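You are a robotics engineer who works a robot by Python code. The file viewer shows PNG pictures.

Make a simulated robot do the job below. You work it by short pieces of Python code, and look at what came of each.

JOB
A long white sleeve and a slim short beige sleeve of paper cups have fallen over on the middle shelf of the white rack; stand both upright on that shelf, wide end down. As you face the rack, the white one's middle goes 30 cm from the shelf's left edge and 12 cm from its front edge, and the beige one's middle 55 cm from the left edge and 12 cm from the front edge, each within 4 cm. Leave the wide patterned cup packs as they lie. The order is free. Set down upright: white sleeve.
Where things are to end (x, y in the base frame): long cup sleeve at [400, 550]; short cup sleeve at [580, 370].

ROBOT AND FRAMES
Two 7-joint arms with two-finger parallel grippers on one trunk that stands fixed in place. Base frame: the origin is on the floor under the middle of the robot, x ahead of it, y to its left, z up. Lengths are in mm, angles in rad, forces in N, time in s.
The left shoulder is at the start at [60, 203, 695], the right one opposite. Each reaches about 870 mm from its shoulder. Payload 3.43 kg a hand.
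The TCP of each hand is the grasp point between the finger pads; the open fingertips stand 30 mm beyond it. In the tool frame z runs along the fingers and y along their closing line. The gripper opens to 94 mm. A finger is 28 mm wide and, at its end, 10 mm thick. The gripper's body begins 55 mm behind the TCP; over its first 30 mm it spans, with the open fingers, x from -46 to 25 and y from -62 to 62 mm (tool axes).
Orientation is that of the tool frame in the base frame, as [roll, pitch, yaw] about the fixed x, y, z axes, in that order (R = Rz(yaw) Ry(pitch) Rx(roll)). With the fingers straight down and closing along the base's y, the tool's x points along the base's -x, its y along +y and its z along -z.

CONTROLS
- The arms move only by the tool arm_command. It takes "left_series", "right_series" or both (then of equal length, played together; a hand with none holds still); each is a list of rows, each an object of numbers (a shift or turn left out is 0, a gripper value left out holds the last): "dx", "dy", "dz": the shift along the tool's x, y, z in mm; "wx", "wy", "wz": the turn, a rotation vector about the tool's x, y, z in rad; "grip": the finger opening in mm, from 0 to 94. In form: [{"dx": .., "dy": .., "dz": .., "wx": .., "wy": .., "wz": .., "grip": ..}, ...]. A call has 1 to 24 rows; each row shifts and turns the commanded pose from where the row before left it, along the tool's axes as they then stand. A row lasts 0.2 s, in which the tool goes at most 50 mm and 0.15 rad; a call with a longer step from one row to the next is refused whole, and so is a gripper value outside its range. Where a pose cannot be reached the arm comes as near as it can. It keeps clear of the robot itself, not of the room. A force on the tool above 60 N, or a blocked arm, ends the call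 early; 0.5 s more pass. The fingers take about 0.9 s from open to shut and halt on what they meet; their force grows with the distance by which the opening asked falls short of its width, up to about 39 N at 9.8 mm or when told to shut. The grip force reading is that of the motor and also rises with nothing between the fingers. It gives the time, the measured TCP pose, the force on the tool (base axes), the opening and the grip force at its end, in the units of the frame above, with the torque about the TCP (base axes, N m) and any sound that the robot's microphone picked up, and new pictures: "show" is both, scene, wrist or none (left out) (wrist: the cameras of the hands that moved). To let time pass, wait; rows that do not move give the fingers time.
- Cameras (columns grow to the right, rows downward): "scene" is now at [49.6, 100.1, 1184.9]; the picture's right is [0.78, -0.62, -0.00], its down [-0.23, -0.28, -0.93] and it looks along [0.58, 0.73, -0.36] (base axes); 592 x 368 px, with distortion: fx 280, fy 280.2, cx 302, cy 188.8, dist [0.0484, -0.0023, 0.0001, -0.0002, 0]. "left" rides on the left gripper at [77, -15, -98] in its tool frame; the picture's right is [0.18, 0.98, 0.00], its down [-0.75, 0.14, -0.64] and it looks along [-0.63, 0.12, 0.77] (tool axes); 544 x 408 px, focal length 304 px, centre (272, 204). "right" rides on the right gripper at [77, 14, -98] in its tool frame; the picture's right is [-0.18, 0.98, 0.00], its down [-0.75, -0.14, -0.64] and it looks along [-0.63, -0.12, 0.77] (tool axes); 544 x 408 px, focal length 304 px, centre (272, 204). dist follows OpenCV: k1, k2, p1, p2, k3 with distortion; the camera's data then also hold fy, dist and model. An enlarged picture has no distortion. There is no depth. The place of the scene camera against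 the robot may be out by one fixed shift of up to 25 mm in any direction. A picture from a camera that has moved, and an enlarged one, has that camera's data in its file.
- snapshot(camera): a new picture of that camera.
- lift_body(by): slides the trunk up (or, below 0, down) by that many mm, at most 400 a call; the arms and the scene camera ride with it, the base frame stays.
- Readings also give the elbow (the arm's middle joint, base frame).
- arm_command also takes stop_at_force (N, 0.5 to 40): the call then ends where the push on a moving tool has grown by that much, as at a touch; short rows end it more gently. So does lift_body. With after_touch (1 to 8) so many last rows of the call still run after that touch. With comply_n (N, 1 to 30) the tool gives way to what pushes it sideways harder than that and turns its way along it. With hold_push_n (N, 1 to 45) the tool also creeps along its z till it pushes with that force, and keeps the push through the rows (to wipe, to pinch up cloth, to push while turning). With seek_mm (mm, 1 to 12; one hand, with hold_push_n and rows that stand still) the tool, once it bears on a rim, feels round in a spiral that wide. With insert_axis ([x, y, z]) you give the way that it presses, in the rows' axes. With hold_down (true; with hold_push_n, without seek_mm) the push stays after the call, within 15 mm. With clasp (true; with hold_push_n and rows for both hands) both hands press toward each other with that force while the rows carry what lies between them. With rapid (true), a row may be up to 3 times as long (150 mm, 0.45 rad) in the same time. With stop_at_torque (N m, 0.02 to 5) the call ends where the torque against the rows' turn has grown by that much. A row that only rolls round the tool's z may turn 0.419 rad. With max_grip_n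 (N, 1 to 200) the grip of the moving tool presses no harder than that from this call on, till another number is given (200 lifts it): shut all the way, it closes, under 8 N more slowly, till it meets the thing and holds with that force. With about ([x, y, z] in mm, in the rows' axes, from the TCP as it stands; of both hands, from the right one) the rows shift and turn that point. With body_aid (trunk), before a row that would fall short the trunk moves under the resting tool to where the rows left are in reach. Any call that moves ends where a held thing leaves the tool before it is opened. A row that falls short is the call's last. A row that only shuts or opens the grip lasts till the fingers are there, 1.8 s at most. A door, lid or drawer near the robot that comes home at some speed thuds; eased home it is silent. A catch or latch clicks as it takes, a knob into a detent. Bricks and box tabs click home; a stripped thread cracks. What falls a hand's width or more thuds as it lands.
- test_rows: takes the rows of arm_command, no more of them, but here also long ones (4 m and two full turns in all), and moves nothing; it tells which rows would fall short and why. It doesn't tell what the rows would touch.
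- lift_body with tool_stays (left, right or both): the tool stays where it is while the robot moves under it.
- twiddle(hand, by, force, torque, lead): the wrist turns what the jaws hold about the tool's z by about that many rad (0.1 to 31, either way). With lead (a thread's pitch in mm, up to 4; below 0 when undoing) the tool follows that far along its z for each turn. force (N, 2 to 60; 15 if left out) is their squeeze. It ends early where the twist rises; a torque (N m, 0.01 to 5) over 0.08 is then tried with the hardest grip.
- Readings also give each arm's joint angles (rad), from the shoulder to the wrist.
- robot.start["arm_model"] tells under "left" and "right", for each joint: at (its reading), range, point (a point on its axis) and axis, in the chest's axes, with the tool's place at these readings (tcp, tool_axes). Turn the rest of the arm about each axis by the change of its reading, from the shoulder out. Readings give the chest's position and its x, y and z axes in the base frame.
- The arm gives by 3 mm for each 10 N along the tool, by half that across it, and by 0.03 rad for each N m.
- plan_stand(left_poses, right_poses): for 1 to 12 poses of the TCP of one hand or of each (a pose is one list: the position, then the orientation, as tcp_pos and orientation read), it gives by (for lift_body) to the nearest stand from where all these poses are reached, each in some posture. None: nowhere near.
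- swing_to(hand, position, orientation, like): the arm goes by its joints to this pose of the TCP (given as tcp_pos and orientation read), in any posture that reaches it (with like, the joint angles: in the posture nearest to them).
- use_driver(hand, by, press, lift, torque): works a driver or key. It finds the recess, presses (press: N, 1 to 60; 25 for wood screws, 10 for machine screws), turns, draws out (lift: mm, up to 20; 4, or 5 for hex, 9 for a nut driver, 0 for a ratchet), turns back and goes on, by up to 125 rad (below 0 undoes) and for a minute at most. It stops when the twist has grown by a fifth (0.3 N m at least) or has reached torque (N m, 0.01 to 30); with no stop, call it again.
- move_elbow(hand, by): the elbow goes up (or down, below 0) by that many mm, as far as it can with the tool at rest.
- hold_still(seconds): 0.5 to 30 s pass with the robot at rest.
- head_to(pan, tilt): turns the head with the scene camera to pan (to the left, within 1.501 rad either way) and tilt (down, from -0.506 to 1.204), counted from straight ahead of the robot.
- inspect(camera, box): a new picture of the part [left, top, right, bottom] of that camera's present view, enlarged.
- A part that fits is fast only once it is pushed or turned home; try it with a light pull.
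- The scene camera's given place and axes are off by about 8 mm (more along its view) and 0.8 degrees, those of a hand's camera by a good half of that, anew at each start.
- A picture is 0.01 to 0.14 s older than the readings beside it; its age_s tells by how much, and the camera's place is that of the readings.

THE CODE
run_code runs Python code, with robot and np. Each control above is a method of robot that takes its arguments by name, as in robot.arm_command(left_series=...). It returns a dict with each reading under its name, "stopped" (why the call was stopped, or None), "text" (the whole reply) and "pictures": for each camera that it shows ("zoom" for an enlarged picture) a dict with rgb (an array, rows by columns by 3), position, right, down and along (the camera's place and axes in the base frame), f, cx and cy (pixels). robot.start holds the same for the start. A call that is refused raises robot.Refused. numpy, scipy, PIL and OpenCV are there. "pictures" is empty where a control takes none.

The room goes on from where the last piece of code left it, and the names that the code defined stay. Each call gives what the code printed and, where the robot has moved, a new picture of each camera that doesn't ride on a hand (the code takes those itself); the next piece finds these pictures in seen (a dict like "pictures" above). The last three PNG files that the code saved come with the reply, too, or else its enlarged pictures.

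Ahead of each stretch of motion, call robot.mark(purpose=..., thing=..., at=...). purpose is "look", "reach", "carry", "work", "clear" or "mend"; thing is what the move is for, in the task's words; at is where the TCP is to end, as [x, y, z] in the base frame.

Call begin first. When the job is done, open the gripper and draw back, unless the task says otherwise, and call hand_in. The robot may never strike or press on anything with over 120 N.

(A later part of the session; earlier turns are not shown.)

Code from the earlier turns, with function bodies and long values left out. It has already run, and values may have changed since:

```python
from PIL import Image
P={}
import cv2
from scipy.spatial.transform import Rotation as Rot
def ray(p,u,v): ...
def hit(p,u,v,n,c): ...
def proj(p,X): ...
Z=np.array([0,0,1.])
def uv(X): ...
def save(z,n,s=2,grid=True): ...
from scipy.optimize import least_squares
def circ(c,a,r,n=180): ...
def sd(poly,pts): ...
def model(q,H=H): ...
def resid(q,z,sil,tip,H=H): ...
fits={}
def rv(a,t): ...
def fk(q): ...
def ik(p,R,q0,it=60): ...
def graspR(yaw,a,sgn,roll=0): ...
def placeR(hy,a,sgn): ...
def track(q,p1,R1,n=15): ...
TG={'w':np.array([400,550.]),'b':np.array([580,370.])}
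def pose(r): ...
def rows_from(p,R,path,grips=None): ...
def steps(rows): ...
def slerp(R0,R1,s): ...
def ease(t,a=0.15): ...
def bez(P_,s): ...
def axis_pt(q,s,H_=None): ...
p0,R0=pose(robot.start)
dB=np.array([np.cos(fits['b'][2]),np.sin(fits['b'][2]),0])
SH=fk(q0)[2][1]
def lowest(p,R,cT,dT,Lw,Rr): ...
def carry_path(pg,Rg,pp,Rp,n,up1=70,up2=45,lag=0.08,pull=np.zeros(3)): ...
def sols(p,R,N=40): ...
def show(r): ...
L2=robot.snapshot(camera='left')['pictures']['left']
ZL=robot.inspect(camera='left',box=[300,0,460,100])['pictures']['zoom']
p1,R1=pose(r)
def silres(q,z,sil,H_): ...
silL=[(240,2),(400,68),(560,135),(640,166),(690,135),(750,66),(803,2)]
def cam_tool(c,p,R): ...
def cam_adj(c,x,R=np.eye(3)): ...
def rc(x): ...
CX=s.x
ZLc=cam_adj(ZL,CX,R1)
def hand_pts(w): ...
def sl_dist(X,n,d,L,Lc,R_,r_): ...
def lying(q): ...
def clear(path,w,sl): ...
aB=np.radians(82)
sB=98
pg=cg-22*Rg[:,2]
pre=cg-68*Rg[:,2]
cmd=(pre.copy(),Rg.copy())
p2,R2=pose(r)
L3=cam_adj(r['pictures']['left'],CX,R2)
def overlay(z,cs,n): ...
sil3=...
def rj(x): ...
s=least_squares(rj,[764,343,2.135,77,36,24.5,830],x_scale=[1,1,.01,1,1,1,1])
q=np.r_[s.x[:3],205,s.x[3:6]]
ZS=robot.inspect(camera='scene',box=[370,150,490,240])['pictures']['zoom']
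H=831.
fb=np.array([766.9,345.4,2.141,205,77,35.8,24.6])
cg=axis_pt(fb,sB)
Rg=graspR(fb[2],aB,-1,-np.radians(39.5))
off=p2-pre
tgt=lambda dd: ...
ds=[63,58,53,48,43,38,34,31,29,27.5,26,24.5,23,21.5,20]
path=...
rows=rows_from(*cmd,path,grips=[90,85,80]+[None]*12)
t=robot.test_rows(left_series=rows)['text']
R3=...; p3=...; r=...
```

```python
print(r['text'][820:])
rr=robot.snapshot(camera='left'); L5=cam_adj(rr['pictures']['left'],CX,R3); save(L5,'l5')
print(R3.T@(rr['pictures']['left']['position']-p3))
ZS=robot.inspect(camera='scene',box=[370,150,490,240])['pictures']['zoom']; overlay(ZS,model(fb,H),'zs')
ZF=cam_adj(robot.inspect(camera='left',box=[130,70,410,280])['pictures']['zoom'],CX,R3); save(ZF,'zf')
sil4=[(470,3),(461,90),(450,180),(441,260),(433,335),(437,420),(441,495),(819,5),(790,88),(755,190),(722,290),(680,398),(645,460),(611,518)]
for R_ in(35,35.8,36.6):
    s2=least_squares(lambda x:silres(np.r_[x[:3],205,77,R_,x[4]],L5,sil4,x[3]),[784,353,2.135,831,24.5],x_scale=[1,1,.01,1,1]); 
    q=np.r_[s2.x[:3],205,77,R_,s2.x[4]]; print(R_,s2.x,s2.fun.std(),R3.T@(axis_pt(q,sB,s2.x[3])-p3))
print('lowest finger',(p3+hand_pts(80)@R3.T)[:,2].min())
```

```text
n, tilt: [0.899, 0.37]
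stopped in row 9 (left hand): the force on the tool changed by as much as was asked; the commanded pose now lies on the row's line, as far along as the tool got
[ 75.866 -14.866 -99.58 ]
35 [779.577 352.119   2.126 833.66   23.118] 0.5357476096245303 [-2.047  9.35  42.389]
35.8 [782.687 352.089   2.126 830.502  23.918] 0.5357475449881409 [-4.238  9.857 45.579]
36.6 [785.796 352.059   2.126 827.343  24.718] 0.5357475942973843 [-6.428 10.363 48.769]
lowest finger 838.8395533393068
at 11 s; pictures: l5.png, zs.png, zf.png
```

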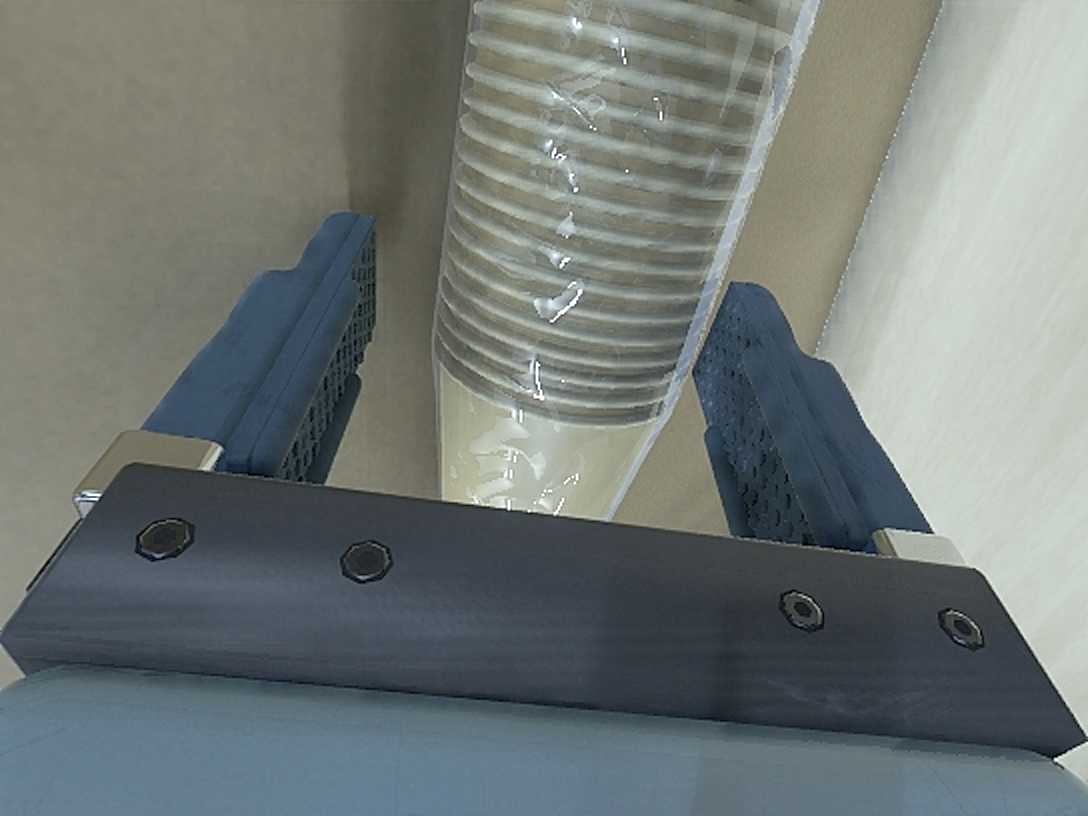

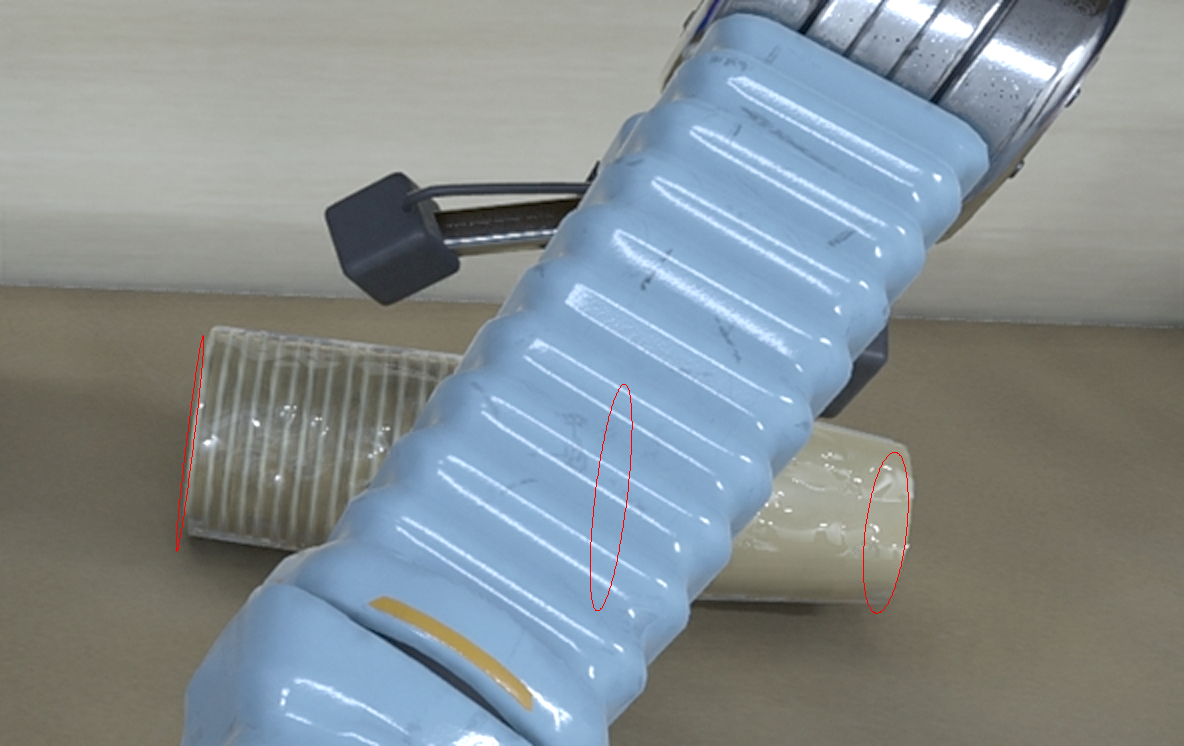

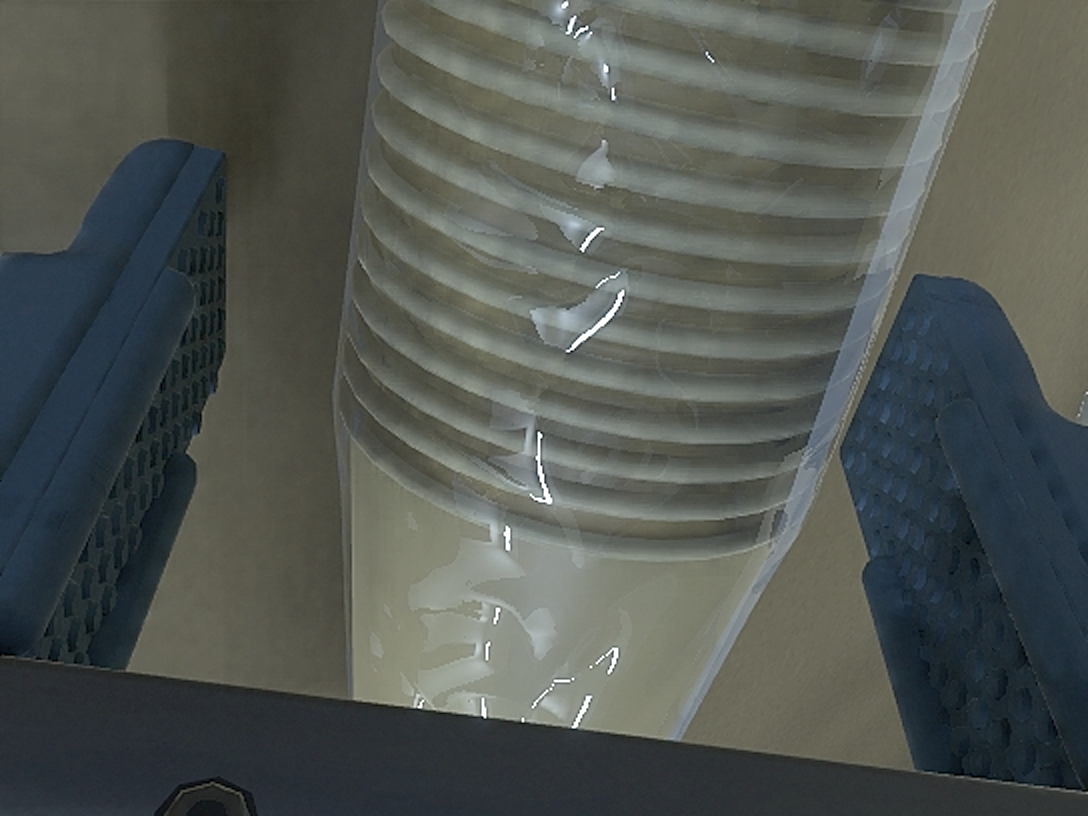

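```python
CT0=cam_tool(L2,p1,R1); CTa=cam_adj(CT0,CX)
def axes(c):
    M=np.c_[c['right'],c['down'],c['along']]; u,_,vt=np.linalg.svd(M); return u@vt
NOM=np.array([77,-15,-98.])
def true_pose(c):
    R=axes(c)@axes(CT0).T; return c['position']-R@NOM,R
def fixcam(c):
    p,R=true_pose(c); return dict(c,position=p+R@CTa['position'],right=R@CTa['right'],down=R@CTa['down'],along=R@CTa['along'])
raw3=cam_adj(L3,-CX,R2); raw5=rr['pictures']['left']
pre1=axis_pt(fits['b'],105,827)-55*dB+85*Z
for c,pr,Rr,cm in[(P['left'],p0,R0,p0),(L2,p1,R1,pre1),(raw3,p2,R2,pre),(raw5,p3,R3,tgt(31))]:
    p,R=true_pose(c); print('cam-derived',p,'reading',pr,'cmd',cm,Rot.from_matrix(R@Rr.T).as_rotvec())
print(fk(np.array(r['left_joint angles']))[0])
for nm,c,sil in[('pre',raw3,sil3),('now',raw5,sil4)]:
    p,R=true_pose(c);cc=fixcam(c)
    for R_ in(33,34,35,36):
        s2=least_squares(lambda x:silres(np.r_[x[:3],205,77*R_/35.8,R_,x[4]],cc,sil,x[3]),[775,349,2.135,831,24.5],x_scale=[1,1,.01,1,1])
        q=np.r_[s2.x[:3],205,77,R_,s2.x[4]]; print(nm,R_,s2.x,R.T@(axis_pt(q,sB,s2.x[3])-p))
p,R=true_pose(raw5);print('lowest',(p+hand_pts(80)@R.T)[:,2].min())
print([(proj(fixcam(raw5),p+R@np.array([x*13.7,y*40.8,30]))*2).round(1) for x in(1,-1) for y in(-1,1)])
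for H_ in(827,832,837):
    print(H_,'edge',[uv(hit(fixcam(L2),px[0]/2,px[1]/2,Z,H_))[1] for px in [(5,443),(1080,675)]],[uv(hit(fixcam(P['left']),px[0]/2,px[1]/2,Z,H_))[1] for px in [(370,490),(934,191)]],
      'back',[uv(hit(fixcam(raw3),px[0]/2,px[1]/2,Z,H_))[1] for px in [(926,2),(820,320)]],[uv(hit(fixcam(raw5),px[0]/2,px[1]/2,Z,H_))[1] for px in [(941,2),(819,350)]])
    k=(1185-H_)/(1185-827)
    s2=least_squares(lambda x:silres(np.r_[x,fits['b'][3:]*k],fixcam(ZL),silL,H_),[766,342,2.14],x_scale=[1,1,.01]); print('  first view',s2.x,35.93*k)
```

```text
cam-derived [149.877 476.238 989.467] reading [150.8 475.5 992.1] cmd [150.8 475.5 992.1] [0.001 0.003 0.002]
cam-derived [609.102 287.723 948.76 ] reading [610.6 286.5 950. ] cmd [611.89  287.957 947.928] [ 0. -0. -0.]
cam-derived [682.585 397.29  917.192] reading [681.2 395.7 916.3] cmd [681.046 394.953 917.959] [-0.001  0.003  0.003]
cam-derived [701.291 412.272 896.085] reading [701.4 413.5 895.2] cmd [700.517 413.477 892.91 ] [-0.001  0.003  0.004]
[699.076 412.963 898.422]
pre 33 [752.285 349.197   2.143 841.609  22.656] [12.101 -1.637 55.824]
pre 34 [757.376 347.527   2.143 837.074  23.342] [ 7.3   -1.212 60.063]
pre 35 [762.467 345.857   2.143 832.539  24.029] [ 2.499 -0.787 64.302]
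pre 36 [767.558 344.187   2.143 828.005  24.715] [-2.301 -0.362 68.542]
now 33 [768.259 356.466   2.126 839.454  22.048] [ 9.361  6.349 37.693]
now 34 [773.279 354.601   2.126 835.506  22.717] [ 4.485  6.969 41.328]
now 35 [778.299 352.735   2.126 831.558  23.385] [-0.391  7.589 44.963]
now 36 [783.318 350.869   2.126 827.61   24.053] [-5.266  8.209 48.598]
lowest 839.7723286609048
[array([[376.8, 217.9]]), array([[731.5, 280.5]]), array([[375.6, 323.5]]), array([[691.7, 372.7]])]
827 edge [np.float64(553.9), np.float64(553.4)] [np.float64(554.8), np.float64(554.2)] back [np.float64(1095.9), np.float64(1104.7)] [np.float64(1092.6), np.float64(1100.0)]
  first view [763.876 344.327   2.135] 35.93
832 edge [np.float64(555.6), np.float64(555.2)] [np.float64(551.4), np.float64(550.8)] back [np.float64(1083.8), np.float64(1092.4)] [np.float64(1079.6), np.float64(1086.7)]
  first view [760.564 343.554   2.135] 35.4281843575419
837 edge [np.float64(557.4), np.float64(557.0)] [np.float64(548.1), np.float64(547.5)] back [np.float64(1071.7), np.float64(1080.0)] [np.float64(1066.6), np.float64(1073.5)]
  first view [757.253 342.782   2.135] 34.9263687150838
at 11 s; pictures: none, as the robot has not moved
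```

```python
def toolcam(c): return dict(c,position=CTa['position'],right=CTa['right'],down=CTa['down'],along=CTa['along'])
def worldcam(c,p,R): return dict(c,position=p+R@CTa['position'],right=R@CTa['right'],down=R@CTa['down'],along=R@CTa['along'])
def fitB(c,p,R,sil,R_=35.4):
    s2=least_squares(lambda x:silres(np.r_[x[:3],205,77*R_/35.8,R_,x[4]],worldcam(c,p,R),sil,x[3]),[775,349,2.135,831,24.5],x_scale=[1,1,.01,1,1])
    return np.r_[s2.x[:3],205,77*R_/35.8,R_,s2.x[4]],s2.x[3],s2.fun.std()
cmd=((p3+true_pose(raw5)[0])/2,Rg.copy())
fb,H,e=fitB(raw5,*cmd,sil4); print(fb,H,e)
sB=102; cg=axis_pt(fb,sB); print(cmd[1].T@(cg-cmd[0]))
Rg=graspR(fb[2],np.radians(91),-1,-np.radians(40.5)); pg=cg-28.5*Rg[:,2]+0.5*Rg[:,1]
tip0=cmd[0]+30*cmd[1][:,2]; tip1=pg+30*Rg[:,2]
path=[]
for t in np.linspace(0,1,9)[1:]:
    R=slerp(cmd[1],Rg,min(1,t*1.5)); tp=bez([tip0,tip0+8*Rg[:,1]+4*Rg[:,2],tip1],ease(t,.3)); path.append((tp-30*R[:,2],R))
print(clear(path,80,lying(fb))); print([round(np.linalg.norm(p-205*R[:,2]-SH),1) for p,R in [cmd]+path])
rows=rows_from(*cmd,path); t=robot.test_rows(left_series=rows)['text']; print(steps(rows),t)
if t.startswith('every'):
    robot.mark(purpose='mend',thing='short beige sleeve of paper cups',at=pg.round().tolist())
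    r=robot.arm_command(left_series=rows,stop_at_force=6,show='wrist'); show(r); cmd=path[-1]; print(cmd[0])
    c6=r['pictures']['left']; overlay(worldcam(c6,*cmd),model(fb,H),'l6')
```

```text
[782.007 351.68    2.132 205.     76.14   35.4    24.003] 829.2174854437368 0.6396353481226894
[ 0.362  7.906 47.234]
[[ 0.7  2.   3.4  4.3  4.8  4.4  4.1  4.1]
 [10.5 10.9 10.8  9.8  7.8  4.9  2.7  1.9]]
[np.float64(664.3), np.float64(662.0), np.float64(660.8), np.float64(660.3), np.float64(659.5), np.float64(658.4), np.float64(658.6), np.float64(659.0), np.float64(659.1)]
(8, np.float64(4.4), np.float64(0.031)) every row is in reach
{'stopped': None, 'clock': 12.5, 'left_tcp_pos': [710.8, 429.4, 885.2], 'left_orientation': [2.433, 0.01, 2.116], 'left_force': [0.3, 0.3, -0.5], 'left_torque': [-0.03, 0.01, -0.03], 'left_grip_width': 80.1, 'left_finger_force': 0.0, 'left_joint angles': [0.295, 0.785, 0.925, 0.517, -1.389, 1.384, -1.077], 'left_elbow': [314.3, 323.7, 894.6], "left joints allow a turn about the tool's z of": [1.92, -4.014], 'chest position': [1.3, 0.9, 695.2]}
[712.142 428.838 886.61 ]
at 13 s; pictures: scene, l6.png
```

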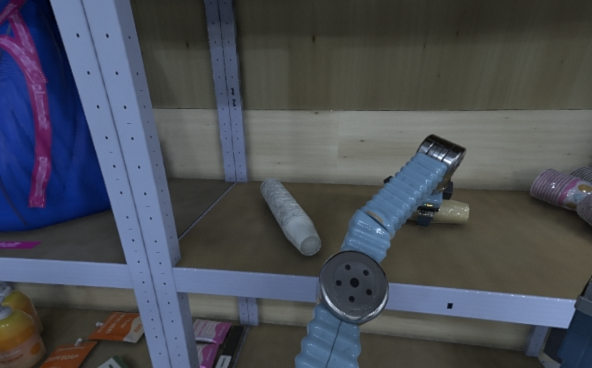

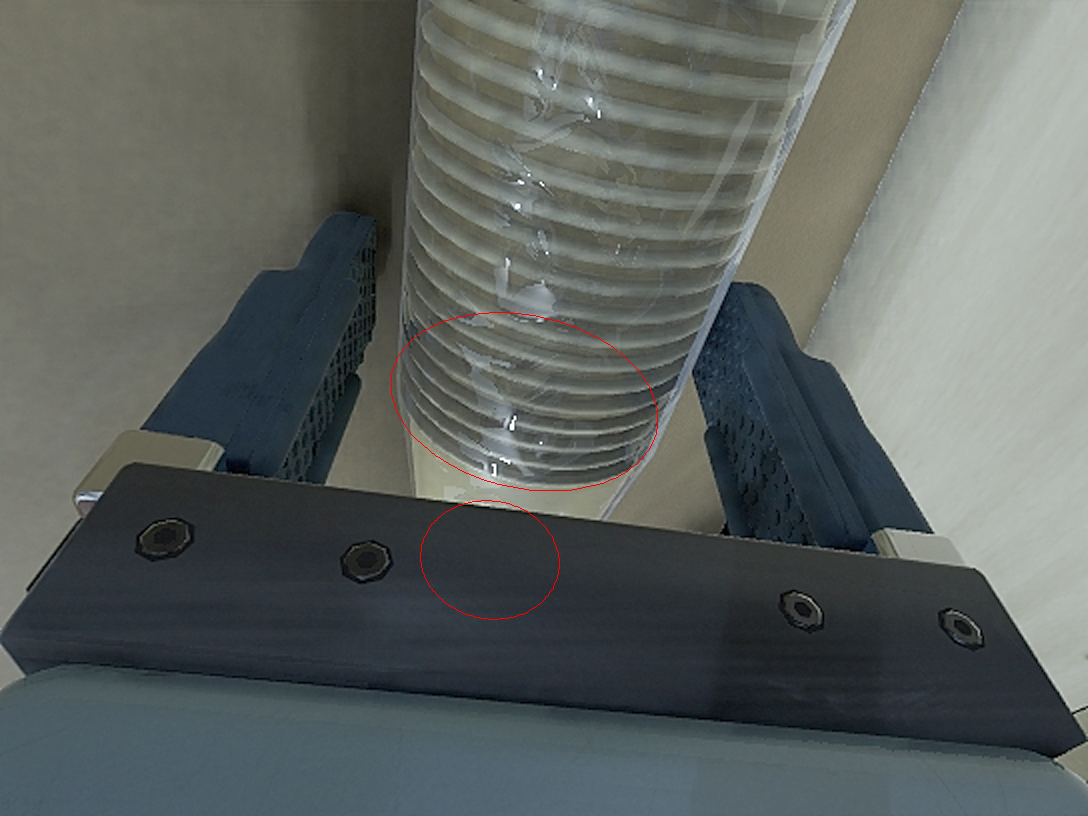

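```python
sil6=[(417,3),(412,100),(407,200),(402,290),(398,385),(406,440),(415,493),(855,5),(815,95),(770,195),(728,288),(690,375),(655,445),(630,483),(606,517)]
for R_ in(34.5,35.4,36.3):
    q,H_,e=fitB(c6,*cmd,sil6,R_); print(q,H_,e,cmd[1].T@(axis_pt(q,sB,H_)-cmd[0]))
    print('   before',fitB(raw5,(p3+true_pose(raw5)[0])/2,graspR(2.141,aB,-1,-np.radians(39.5)),sil4,R_))
ZS=robot.inspect(camera='scene',box=[400,175,480,235])['pictures']['zoom']; save(ZS,'zs')
```

```text
[775.737 357.209   2.118 205.     74.204  34.5    23.396] 833.3923656550322 0.2511153171714059 [ 7.951  0.897 25.247]
   before (array([777.438, 353.409,   2.132, 205.   ,  74.204,  34.5  ,  23.392]), np.float64(832.7643082476625), np.float64(0.6396353479466799))
[780.077 354.708   2.118 205.     76.14   35.4    24.006] 830.3438923291133 0.2511153171714714 [ 3.581  1.284 28.48 ]
   before (array([782.007, 351.68 ,   2.132, 205.   ,  76.14 ,  35.4  ,  24.003]), np.float64(829.2174854437368), np.float64(0.6396353481226894))
[784.416 352.206   2.118 205.     78.075  36.3    24.616] 827.2954190017552 0.2511153171715915 [-0.79   1.672 31.713]
   before (array([786.576, 349.952,   2.132, 205.   ,  78.075,  36.3  ,  24.613]), np.float64(825.6706626308722), np.float64(0.6396353483169698))
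at 13 s; pictures: zs.png
```

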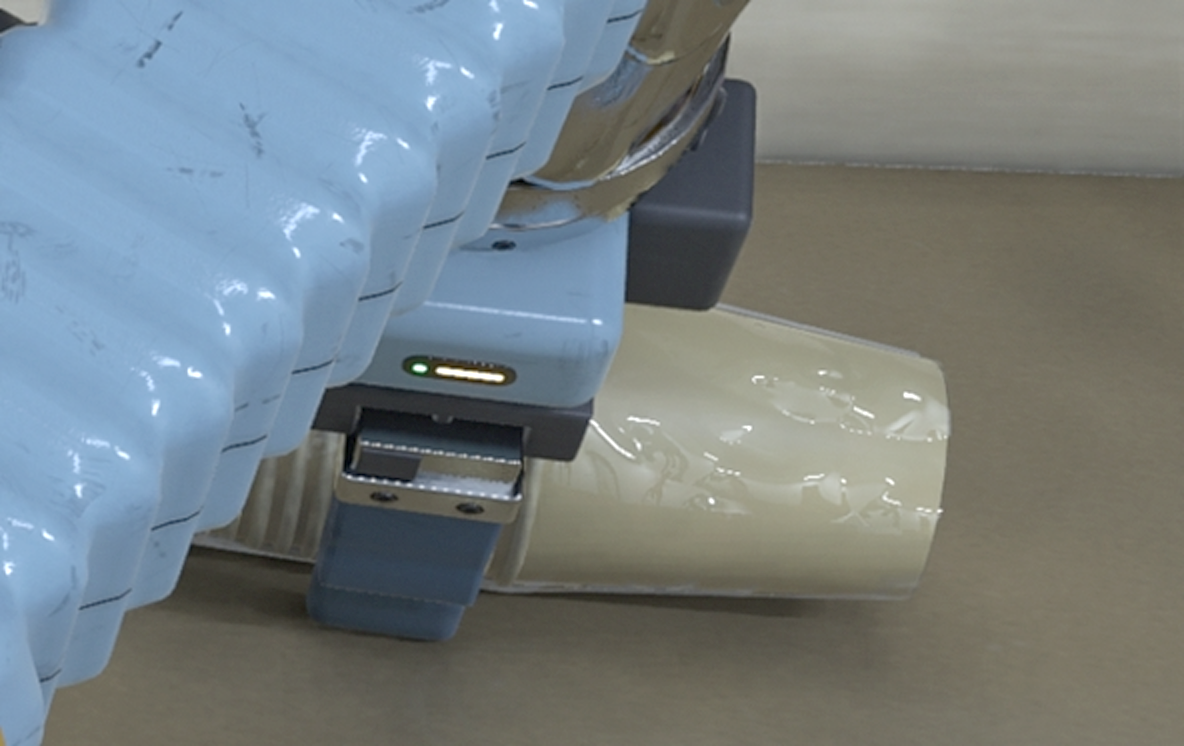

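```python
def apply(cmd,rows):
    p,R=cmd
    for x in rows:
        p=p+R@np.array([x.get(k,0) for k in('dx','dy','dz')]); R=R@Rot.from_rotvec([x.get(k,0) for k in('wx','wy','wz')]).as_matrix()
    return p,R
rows=[dict(dy=0.6,dz=0.8,grip=75),dict(dy=0.4,dz=1.4),dict(dz=1.0),dict(grip=0)]
r=robot.arm_command(left_series=rows,max_grip_n=14,show='wrist'); show(r); cmd=apply(cmd,rows); print(cmd[0])
c7=r['pictures']['left']; overlay(worldcam(c7,*cmd),model(fb,H),'l7')
```

```text
{'stopped': None, 'clock': 14.2, 'left_tcp_pos': [713.9, 430.2, 884.8], 'left_orientation': [2.436, 0.008, 2.117], 'left_force': [-0.9, -1.1, 0.2], 'left_torque': [-0.02, -0.02, -0.03], 'left_grip_width': 69.9, 'left_finger_force': 11.0, 'left_joint angles': [0.276, 0.803, 0.918, 0.473, -1.393, 1.388, -1.101], 'left_elbow': [319.4, 318.2, 890.2], "left joints allow a turn about the tool's z of": [1.92, -4.014], 'chest position': [1.4, 0.9, 695.2]}
[714.576 430.3   884.827]
at 14 s; pictures: scene, l7.png
```

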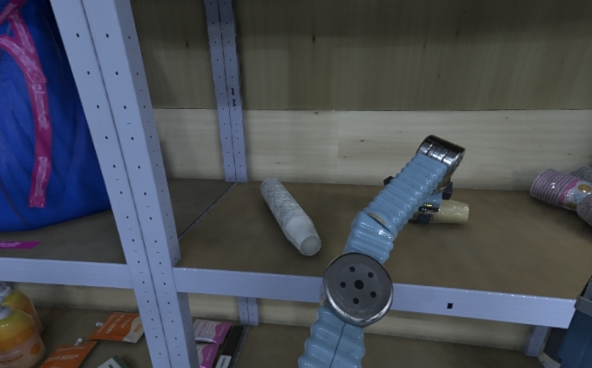

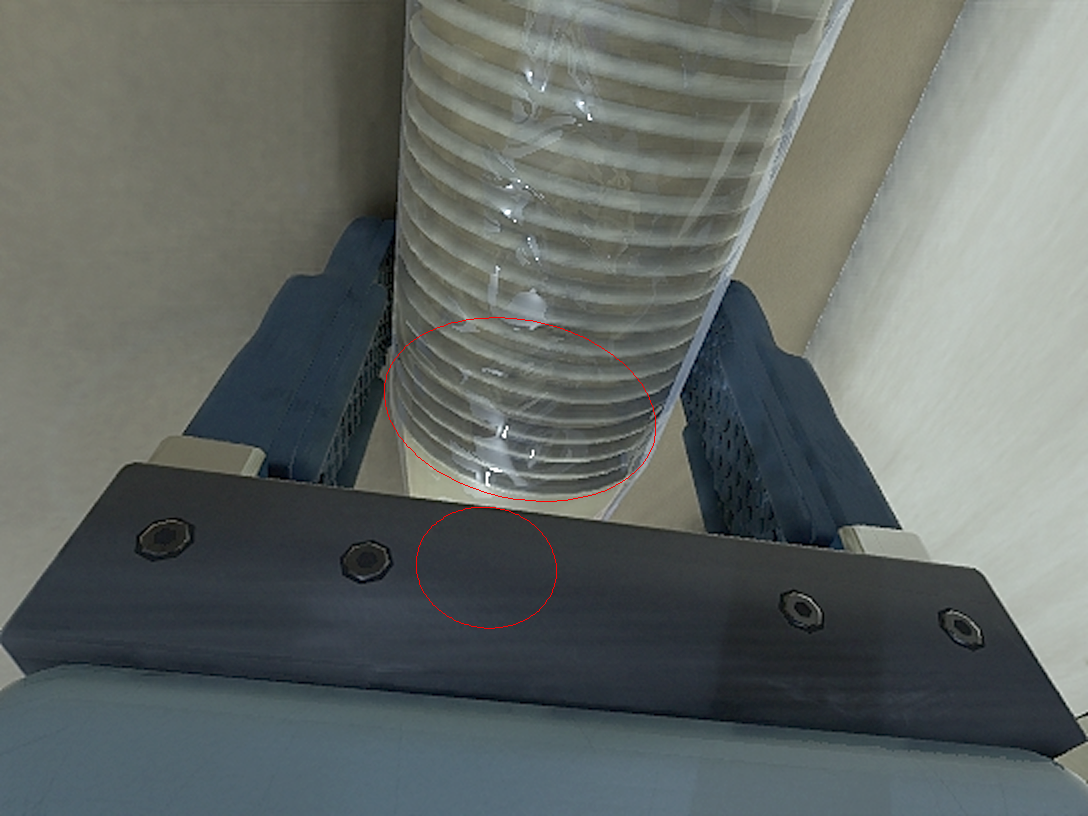

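```python
H=830.; RB=35.4; LB=204.
cT=np.array([0,0,25.3]); c0=cmd[0]+cmd[1]@cT; print(c0)
c1=np.array([614,388,c0[2]]); yaw1=1.95; ph1=-np.radians(15)
Ra=graspR(yaw1,np.radians(91),-1,ph1)
n=11; path=[]
for t in np.linspace(0,1,n+1)[1:]:
    s=t*t*(3-2*t); R=slerp(cmd[1],Ra,s**1.3); c=c0+(c1-c0)*s+8*Z*np.sin(np.pi*t)**0.8*(t<1)
    path.append((c-R@cT,R))
rows=rows_from(*cmd,path); print(steps(rows),[round(np.linalg.norm(p-205*R[:,2]-SH)) for p,R in path])
aB=np.radians(76); Rg=graspR(yaw1,aB,-1,ph1); pg=c1-14*Rg[:,2]
t=robot.test_rows(left_series=rows)['text']; print(t)
for hy in[-25,-10,5]:
    Rp=placeR(np.radians(hy),aB,-1); pp=np.r_[TG['b'],H+LB-sB]-14*Rp[:,2]
    cp=carry_path(pg,Rg,pp+15*Z,Rp,8,up1=45,up2=20,pull=np.array([-25,-10,0]))
    print(hy,round(np.degrees(Rot.from_matrix(Rp@Rg.T).magnitude())),[round(np.linalg.norm(p-205*R[:,2]-SH)) for p,R in cp],robot.test_rows(left_series=rows_from(*cmd,path[1::3]+[(pg,Rg)]+cp+[(pp,Rp),(pp-70*Rp[:,2],Rp)]))['text'])
if t.startswith('every'):
    robot.mark(purpose='mend',thing='short beige sleeve of paper cups',at=path[-1][0].round().tolist())
    r=robot.arm_command(left_series=rows,show='wrist'); show(r); cmd=path[-1]; print(cmd[0])
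    c8=r['pictures']['left']; save(c8,'l8')
```

```text
[728.723 438.664 865.592]
(11, np.float64(15.7), np.float64(0.072)) [660, 658, 655, 653, 652, 653, 654, 655, 656, 656, 655]
every row is in reach
-25 93 [654, 649, 638, 622, 600, 571, 537, 516] every row is in reach
-10 98 [654, 645, 628, 606, 577, 543, 504, 481] every row is in reach
5 104 [654, 640, 619, 592, 559, 521, 481, 458] every row is in reach
{'stopped': None, 'clock': 17.2, 'left_tcp_pos': [607.6, 384.7, 888.6], 'left_orientation': [2.884, 0.009, 1.944], 'left_force': [0.9, -0.3, 0.1], 'left_torque': [-0.02, -0.01, -0.04], 'left_grip_width': 69.9, 'left_finger_force': 12.0, 'left_joint angles': [0.332, 0.684, 0.979, 0.559, -1.122, 1.843, -1.236], 'left_elbow': [293.2, 334.6, 915.0], "left joints allow a turn about the tool's z of": [1.745, -4.189], 'chest position': [1.2, 0.9, 695.2]}
[607.755 385.987 890.026]
at 17 s; pictures: scene, l8.png
```

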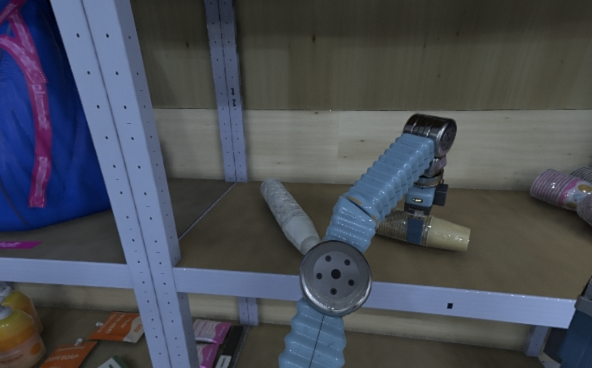

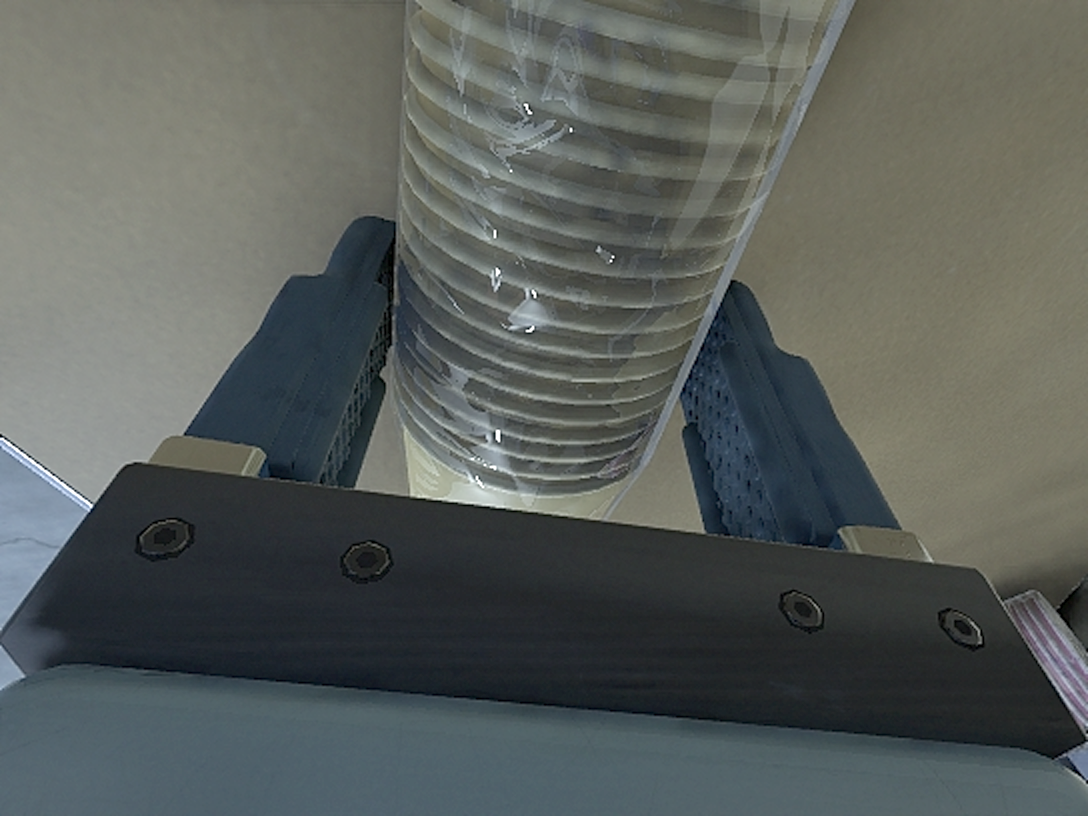

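```python
DD=16.; pg=c1-DD*Rg[:,2]
path=[cmd]
for t in np.linspace(0,1,5)[1:]:
    s=ease(t,.25); R=slerp(cmd[1],Rg,s); path.append((c1-(25.3+(DD-25.3)*s)*R[:,2],R))
path+= [path[-1]]
rows=rows_from(*cmd,path,grips=[82,None,None,None,None,0]); rows[0]=dict(grip=82); rows[-1]=dict(grip=0)
d1=np.array([np.cos(yaw1),np.sin(yaw1),0]); print(steps(rows),clear(path,82,(c1-100*d1,d1,LB,76,RB,24)))
robot.mark(purpose='reach',thing='short beige sleeve of paper cups',at=pg.round().tolist())
r=robot.arm_command(left_series=rows,max_grip_n=20,show='wrist'); show(r); cmd=path[-1]; print(cmd[0])
c9=r['pictures']['left']; fb=np.r_[(c1-100*d1)[:2],yaw1,LB,76,RB,24]; overlay(worldcam(c9,*cmd),model(fb,H),'l9')
ZS=robot.inspect(camera='scene',box=[350,175,490,265])['pictures']['zoom']; overlay(ZS,model(fb,H),'zs')
```

```text
(6, np.float64(3.7), np.float64(0.087)) [[ 5.6  5.6  5.6  5.6  5.6  5.6]
 [17.6 16.  11.9  7.9  6.   6. ]]
{'stopped': None, 'clock': 19.5, 'left_tcp_pos': [609.4, 381.7, 879.5], 'left_orientation': [2.872, -0.239, 2.014], 'left_force': [0.8, -0.5, 1.4], 'left_torque': [0.04, -0.02, 0.06], 'left_grip_width': 70.1, 'left_finger_force': 14.2, 'left_joint angles': [0.218, 0.71, 0.833, 0.59, -1.285, 1.883, -1.208], 'left_elbow': [301.7, 312.3, 915.0], "left joints allow a turn about the tool's z of": [1.745, -4.189], 'chest position': [1.1, 0.8, 695.3]}
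[611.7   382.917 880.587]
at 20 s; pictures: scene, l9.png, zs.png
```

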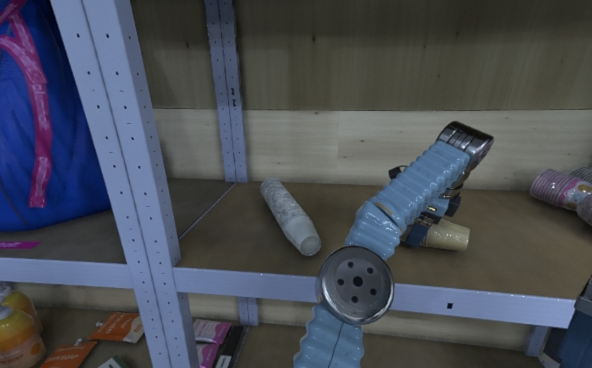

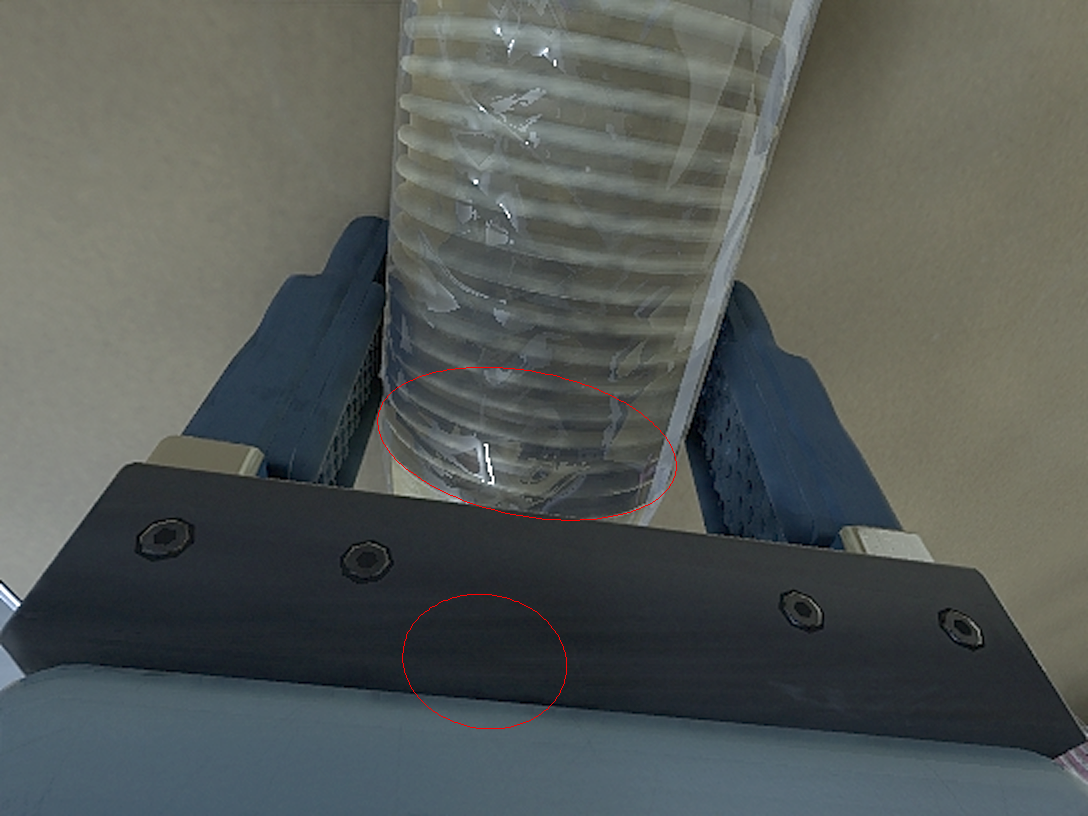

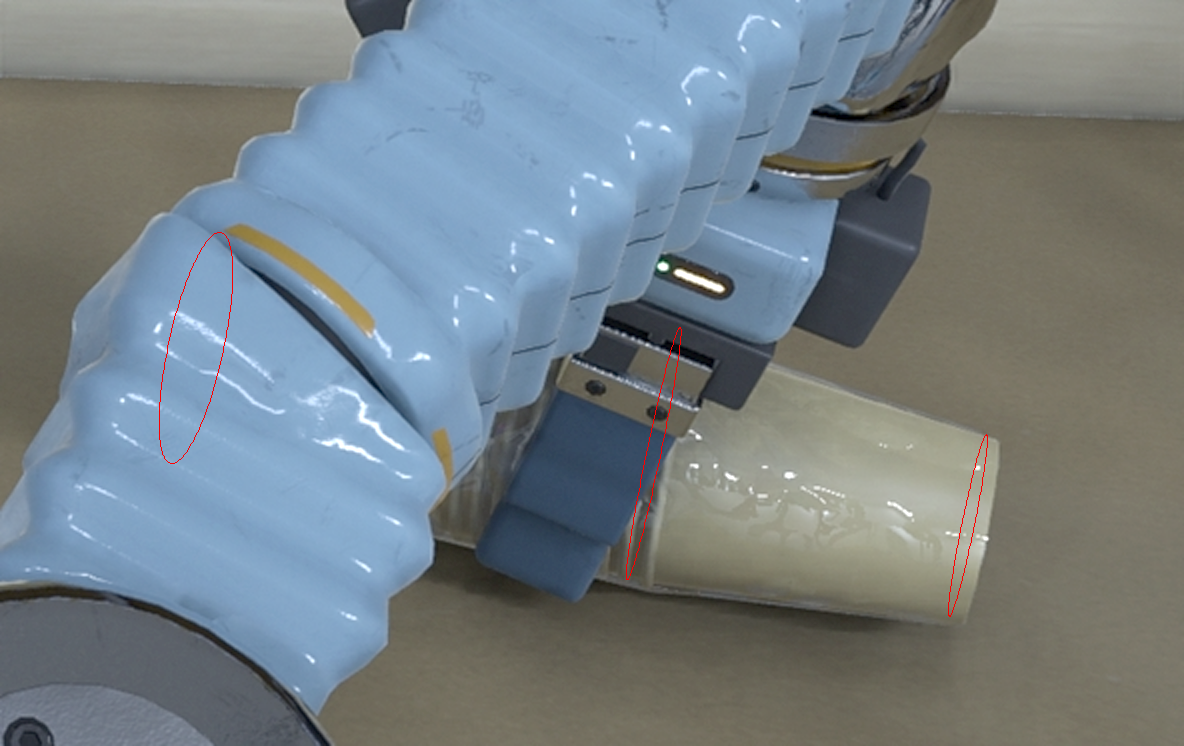

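```python
def stand_path(cmd,DD,a,Rp,tg,Lw,Rr,n,endgap=12,gap=22,bow=np.zeros(3)):
    cT=np.array([0,0,DD]); dT=np.array([np.sin(a),0,np.cos(a)]); c0=cmd[0]+cmd[1]@cT; out=[]
    for t in np.linspace(0,1,n+1)[1:]:
        s=ease(t,.15); sr=ease((t-.05)/.95,.13); R=slerp(cmd[1],Rp,sr); dz=(R@dT)[2]
        g=gap*np.sin(min(1,t/.22)*np.pi/2)**2+(endgap-gap)*max(0,(t-.7)/.3)**2
        c=c0+(np.r_[tg,0]-c0)*s+bow*np.sin(np.pi*s); c[2]=c0[2]-Rr+g-Lw*dz+Rr*np.sqrt(max(0,1-dz*dz))
        out.append((c-R@cT,R))
    return out
Rp=placeR(np.radians(-10),aB,-1)
path=stand_path(cmd,DD,aB,Rp,TG['b']+[1,0],LB-100,RB,17)
rows=rows_from(*cmd,path); fw=np.r_[374.5,479.5,fits['w'][2],fits['w'][3:]*0.99]
print(steps(rows),[round(np.linalg.norm(p-205*R[:,2]-SH)) for p,R in path]); print(clear(path,70,lying(fw)))
t=robot.test_rows(left_series=rows)['text']; print(t)
if t.startswith('every'):
    robot.mark(purpose='carry',thing='short beige sleeve of paper cups',at=(path[-1][0]-12*Z).round().tolist())
    r=robot.arm_command(left_series=rows,show='wrist'); show(r); cmd=path[-1]; print(cmd[0])
    c10=r['pictures']['left']; save(c10,'l10')
    def upright(c,s,L,Lc,R_,r_): return [circ(c+s*Z,Z,r_),circ(c+(s-Lc)*Z,Z,R_),circ(c+(s-L)*Z,Z,R_)]
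    ZS=robot.inspect(camera='scene',box=[330,130,500,270])['pictures']['zoom']; overlay(ZS,upright(cmd[0]+DD*cmd[1][:,2],100,LB,76,RB,24),'zs')
```

```text
(17, np.float64(16.6), np.float64(0.122)) [656, 660, 663, 661, 656, 649, 641, 630, 618, 604, 587, 570, 550, 528, 505, 488, 480]
[[172.3 174.  171.3 163.3 153.8 144.5 135.4 126.9 119.2 112.9 108.5  98.   85.3  76.3  73.3  75.5  76.8]
 [ 11.3  23.1  39.2  52.   59.8  67.2  74.4  81.1  87.3  92.9  97.8 101.9  91.   77.3  62.5  50.5  43.8]]
every row is in reach
{'stopped': None, 'clock': 23.3, 'left_tcp_pos': [564.1, 375.2, 947.7], 'left_orientation': [3.136, 1.317, 2.962], 'left_force': [0.1, 0.2, -0.9], 'left_torque': [-0.02, 0.04, -0.03], 'left_grip_width': 69.8, 'left_finger_force': 18.1, 'left_joint angles': [1.932, 0.377, 2.033, 1.751, -0.524, 0.297, -0.169], 'left_elbow': [50.9, 424.8, 960.6], "left joints allow a turn about the tool's z of": [3.316, -3.84], 'chest position': [0.6, 0.8, 694.7]}
[565.711 372.696 950.062]
at 23 s; pictures: scene, l10.png, zs.png
```

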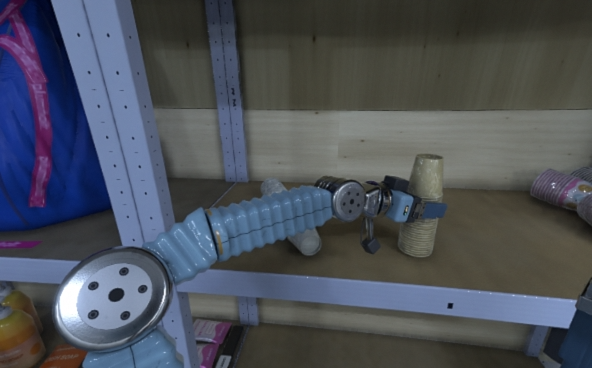

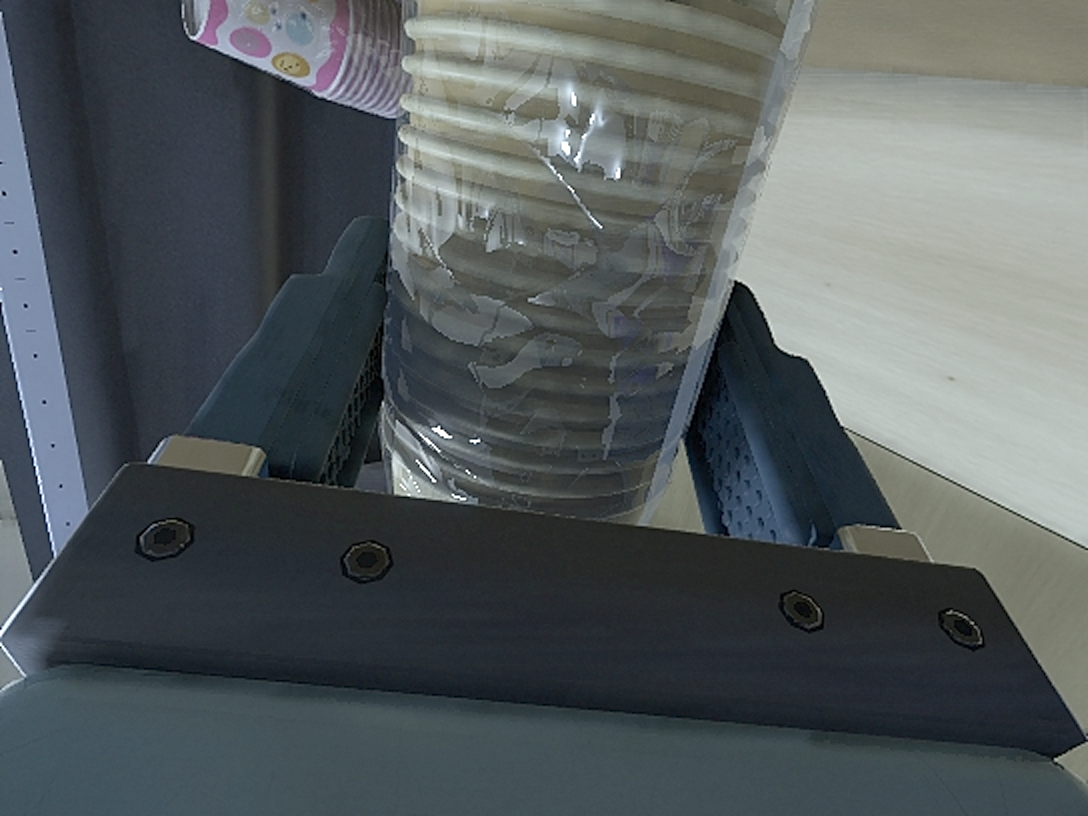

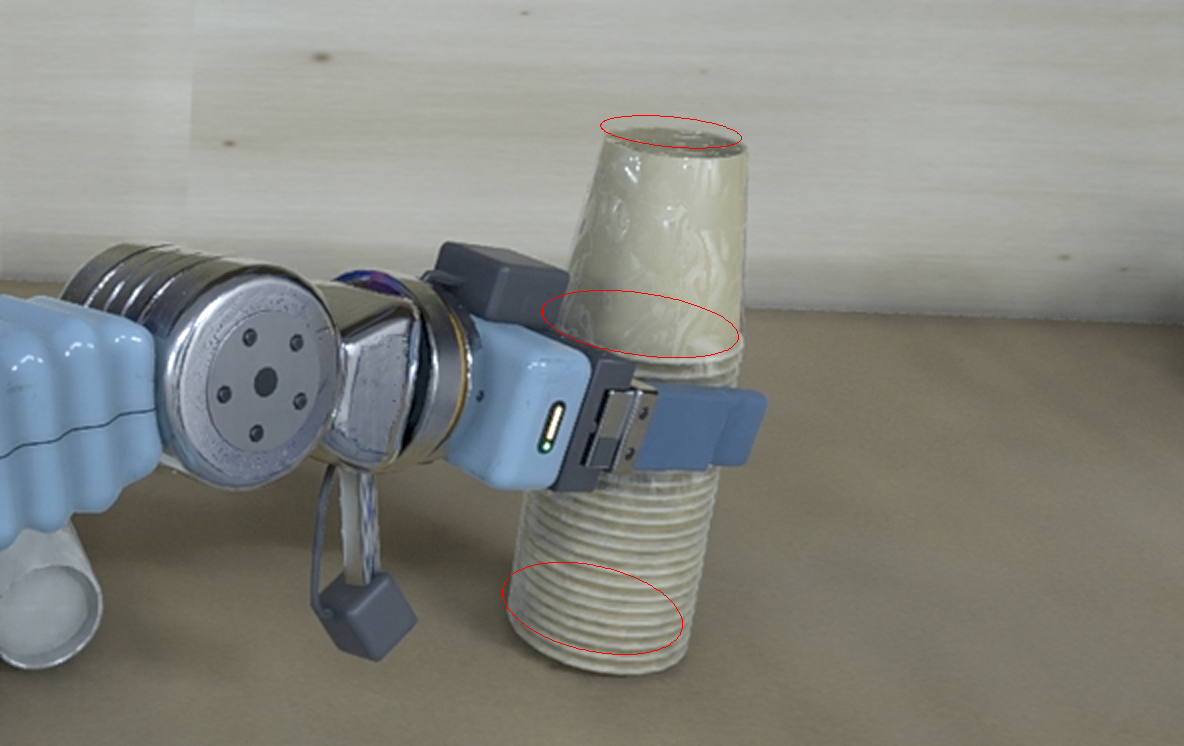

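```python
zs_=np.cumsum([2.5,2.5,2]+[1.3]*9)
path=[(cmd[0]-z*Z,cmd[1]) for z in zs_]
pb=pose(r)[0]
r=robot.arm_command(left_series=rows_from(*cmd,path),stop_at_force=3.5); show(r)
print(pose(r)[0]-pb)
ZS=robot.inspect(camera='scene',box=[370,195,470,270])['pictures']['zoom']; save(ZS,'zs')
```

```text
{'stopped': "stopped in row 5 (left hand): the force on the tool changed by as much as was asked; the commanded pose now lies on the row's line, as far along as the tool got", 'clock': 24.8, 'left_tcp_pos': [564.3, 373.2, 944.9], 'left_orientation': [3.122, 1.322, 2.95], 'left_force': [-0.5, -0.3, -0.8], 'left_torque': [0.03, 0.01, 0.0], 'left_grip_width': 69.8, 'left_finger_force': 18.0, 'left_joint angles': [1.93, 0.379, 2.023, 1.765, -0.527, 0.276, -0.171], 'left_elbow': [52.6, 425.2, 961.1], "left joints allow a turn about the tool's z of": [3.316, -4.014], 'chest position': [0.5, 0.8, 694.7]}
[ 0.2 -2.  -2.8]
at 25 s; pictures: scene, zs.png
```

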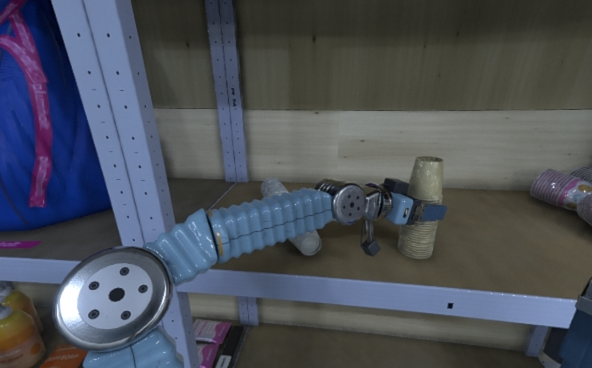

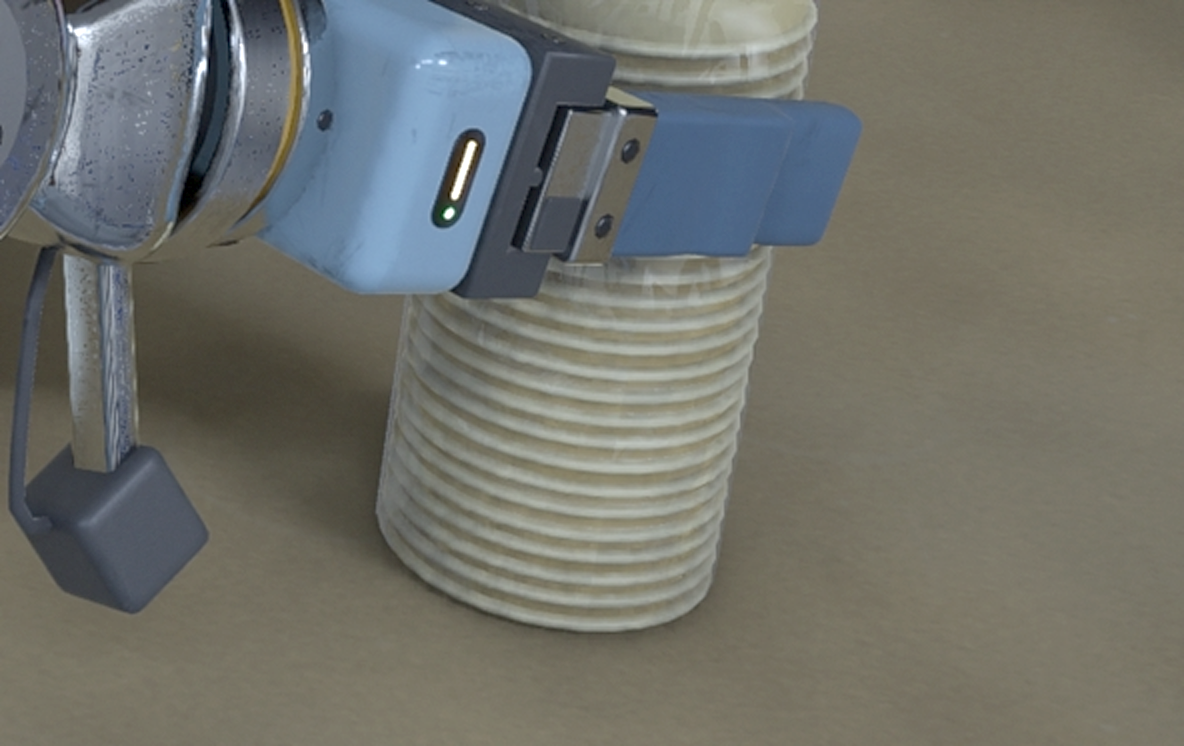

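```python
cmd=(np.r_[cmd[0][:2],945.0],cmd[1])
pd=cmd[0]-1.2*Z; zt=cmd[1][:,2]
path=[(pd,cmd[1]),(pd,cmd[1])]+[(pd-b*zt,cmd[1]) for b in(5,18,36,54,66)]
rows=rows_from(*cmd,path); rows[1]=dict(grip=94)
t=robot.test_rows(left_series=rows)['text']; print(t)
if t.startswith('every'):
    robot.mark(purpose='clear',thing='short beige sleeve of paper cups',at=path[-1][0].round().tolist())
    r=robot.arm_command(left_series=rows,show='both'); show(r); cmd=path[-1]; print(cmd[0])
    c11=r['pictures']['left']; overlay(worldcam(c11,*cmd),upright(np.r_[TG['b'],H],207,207,76,RB,24),'l11')
    ZS=robot.inspect(camera='scene',box=[230,130,470,280])['pictures']['zoom']; overlay(ZS,model(fits['w'],827)+upright(np.r_[TG['b'],H],207,207,76,RB,24),'zs')
```

```text
every row is in reach
{'stopped': None, 'clock': 26.8, 'left_tcp_pos': [502.0, 382.9, 960.6], 'left_orientation': [3.127, 1.32, 2.953], 'left_force': [0.5, -0.8, 0.0], 'left_torque': [-0.05, 0.02, -0.01], 'left_grip_width': 93.6, 'left_finger_force': 0.2, 'left_joint angles': [2.155, 0.541, 2.33, 1.859, -0.719, 0.412, -0.019], 'left_elbow': [-1.7, 442.3, 934.0], "left joints allow a turn about the tool's z of": [3.316, -3.142], 'chest position': [0.4, 0.8, 694.9]}
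[502.645 383.816 959.767]
at 27 s; pictures: scene, l11.png, zs.png
```

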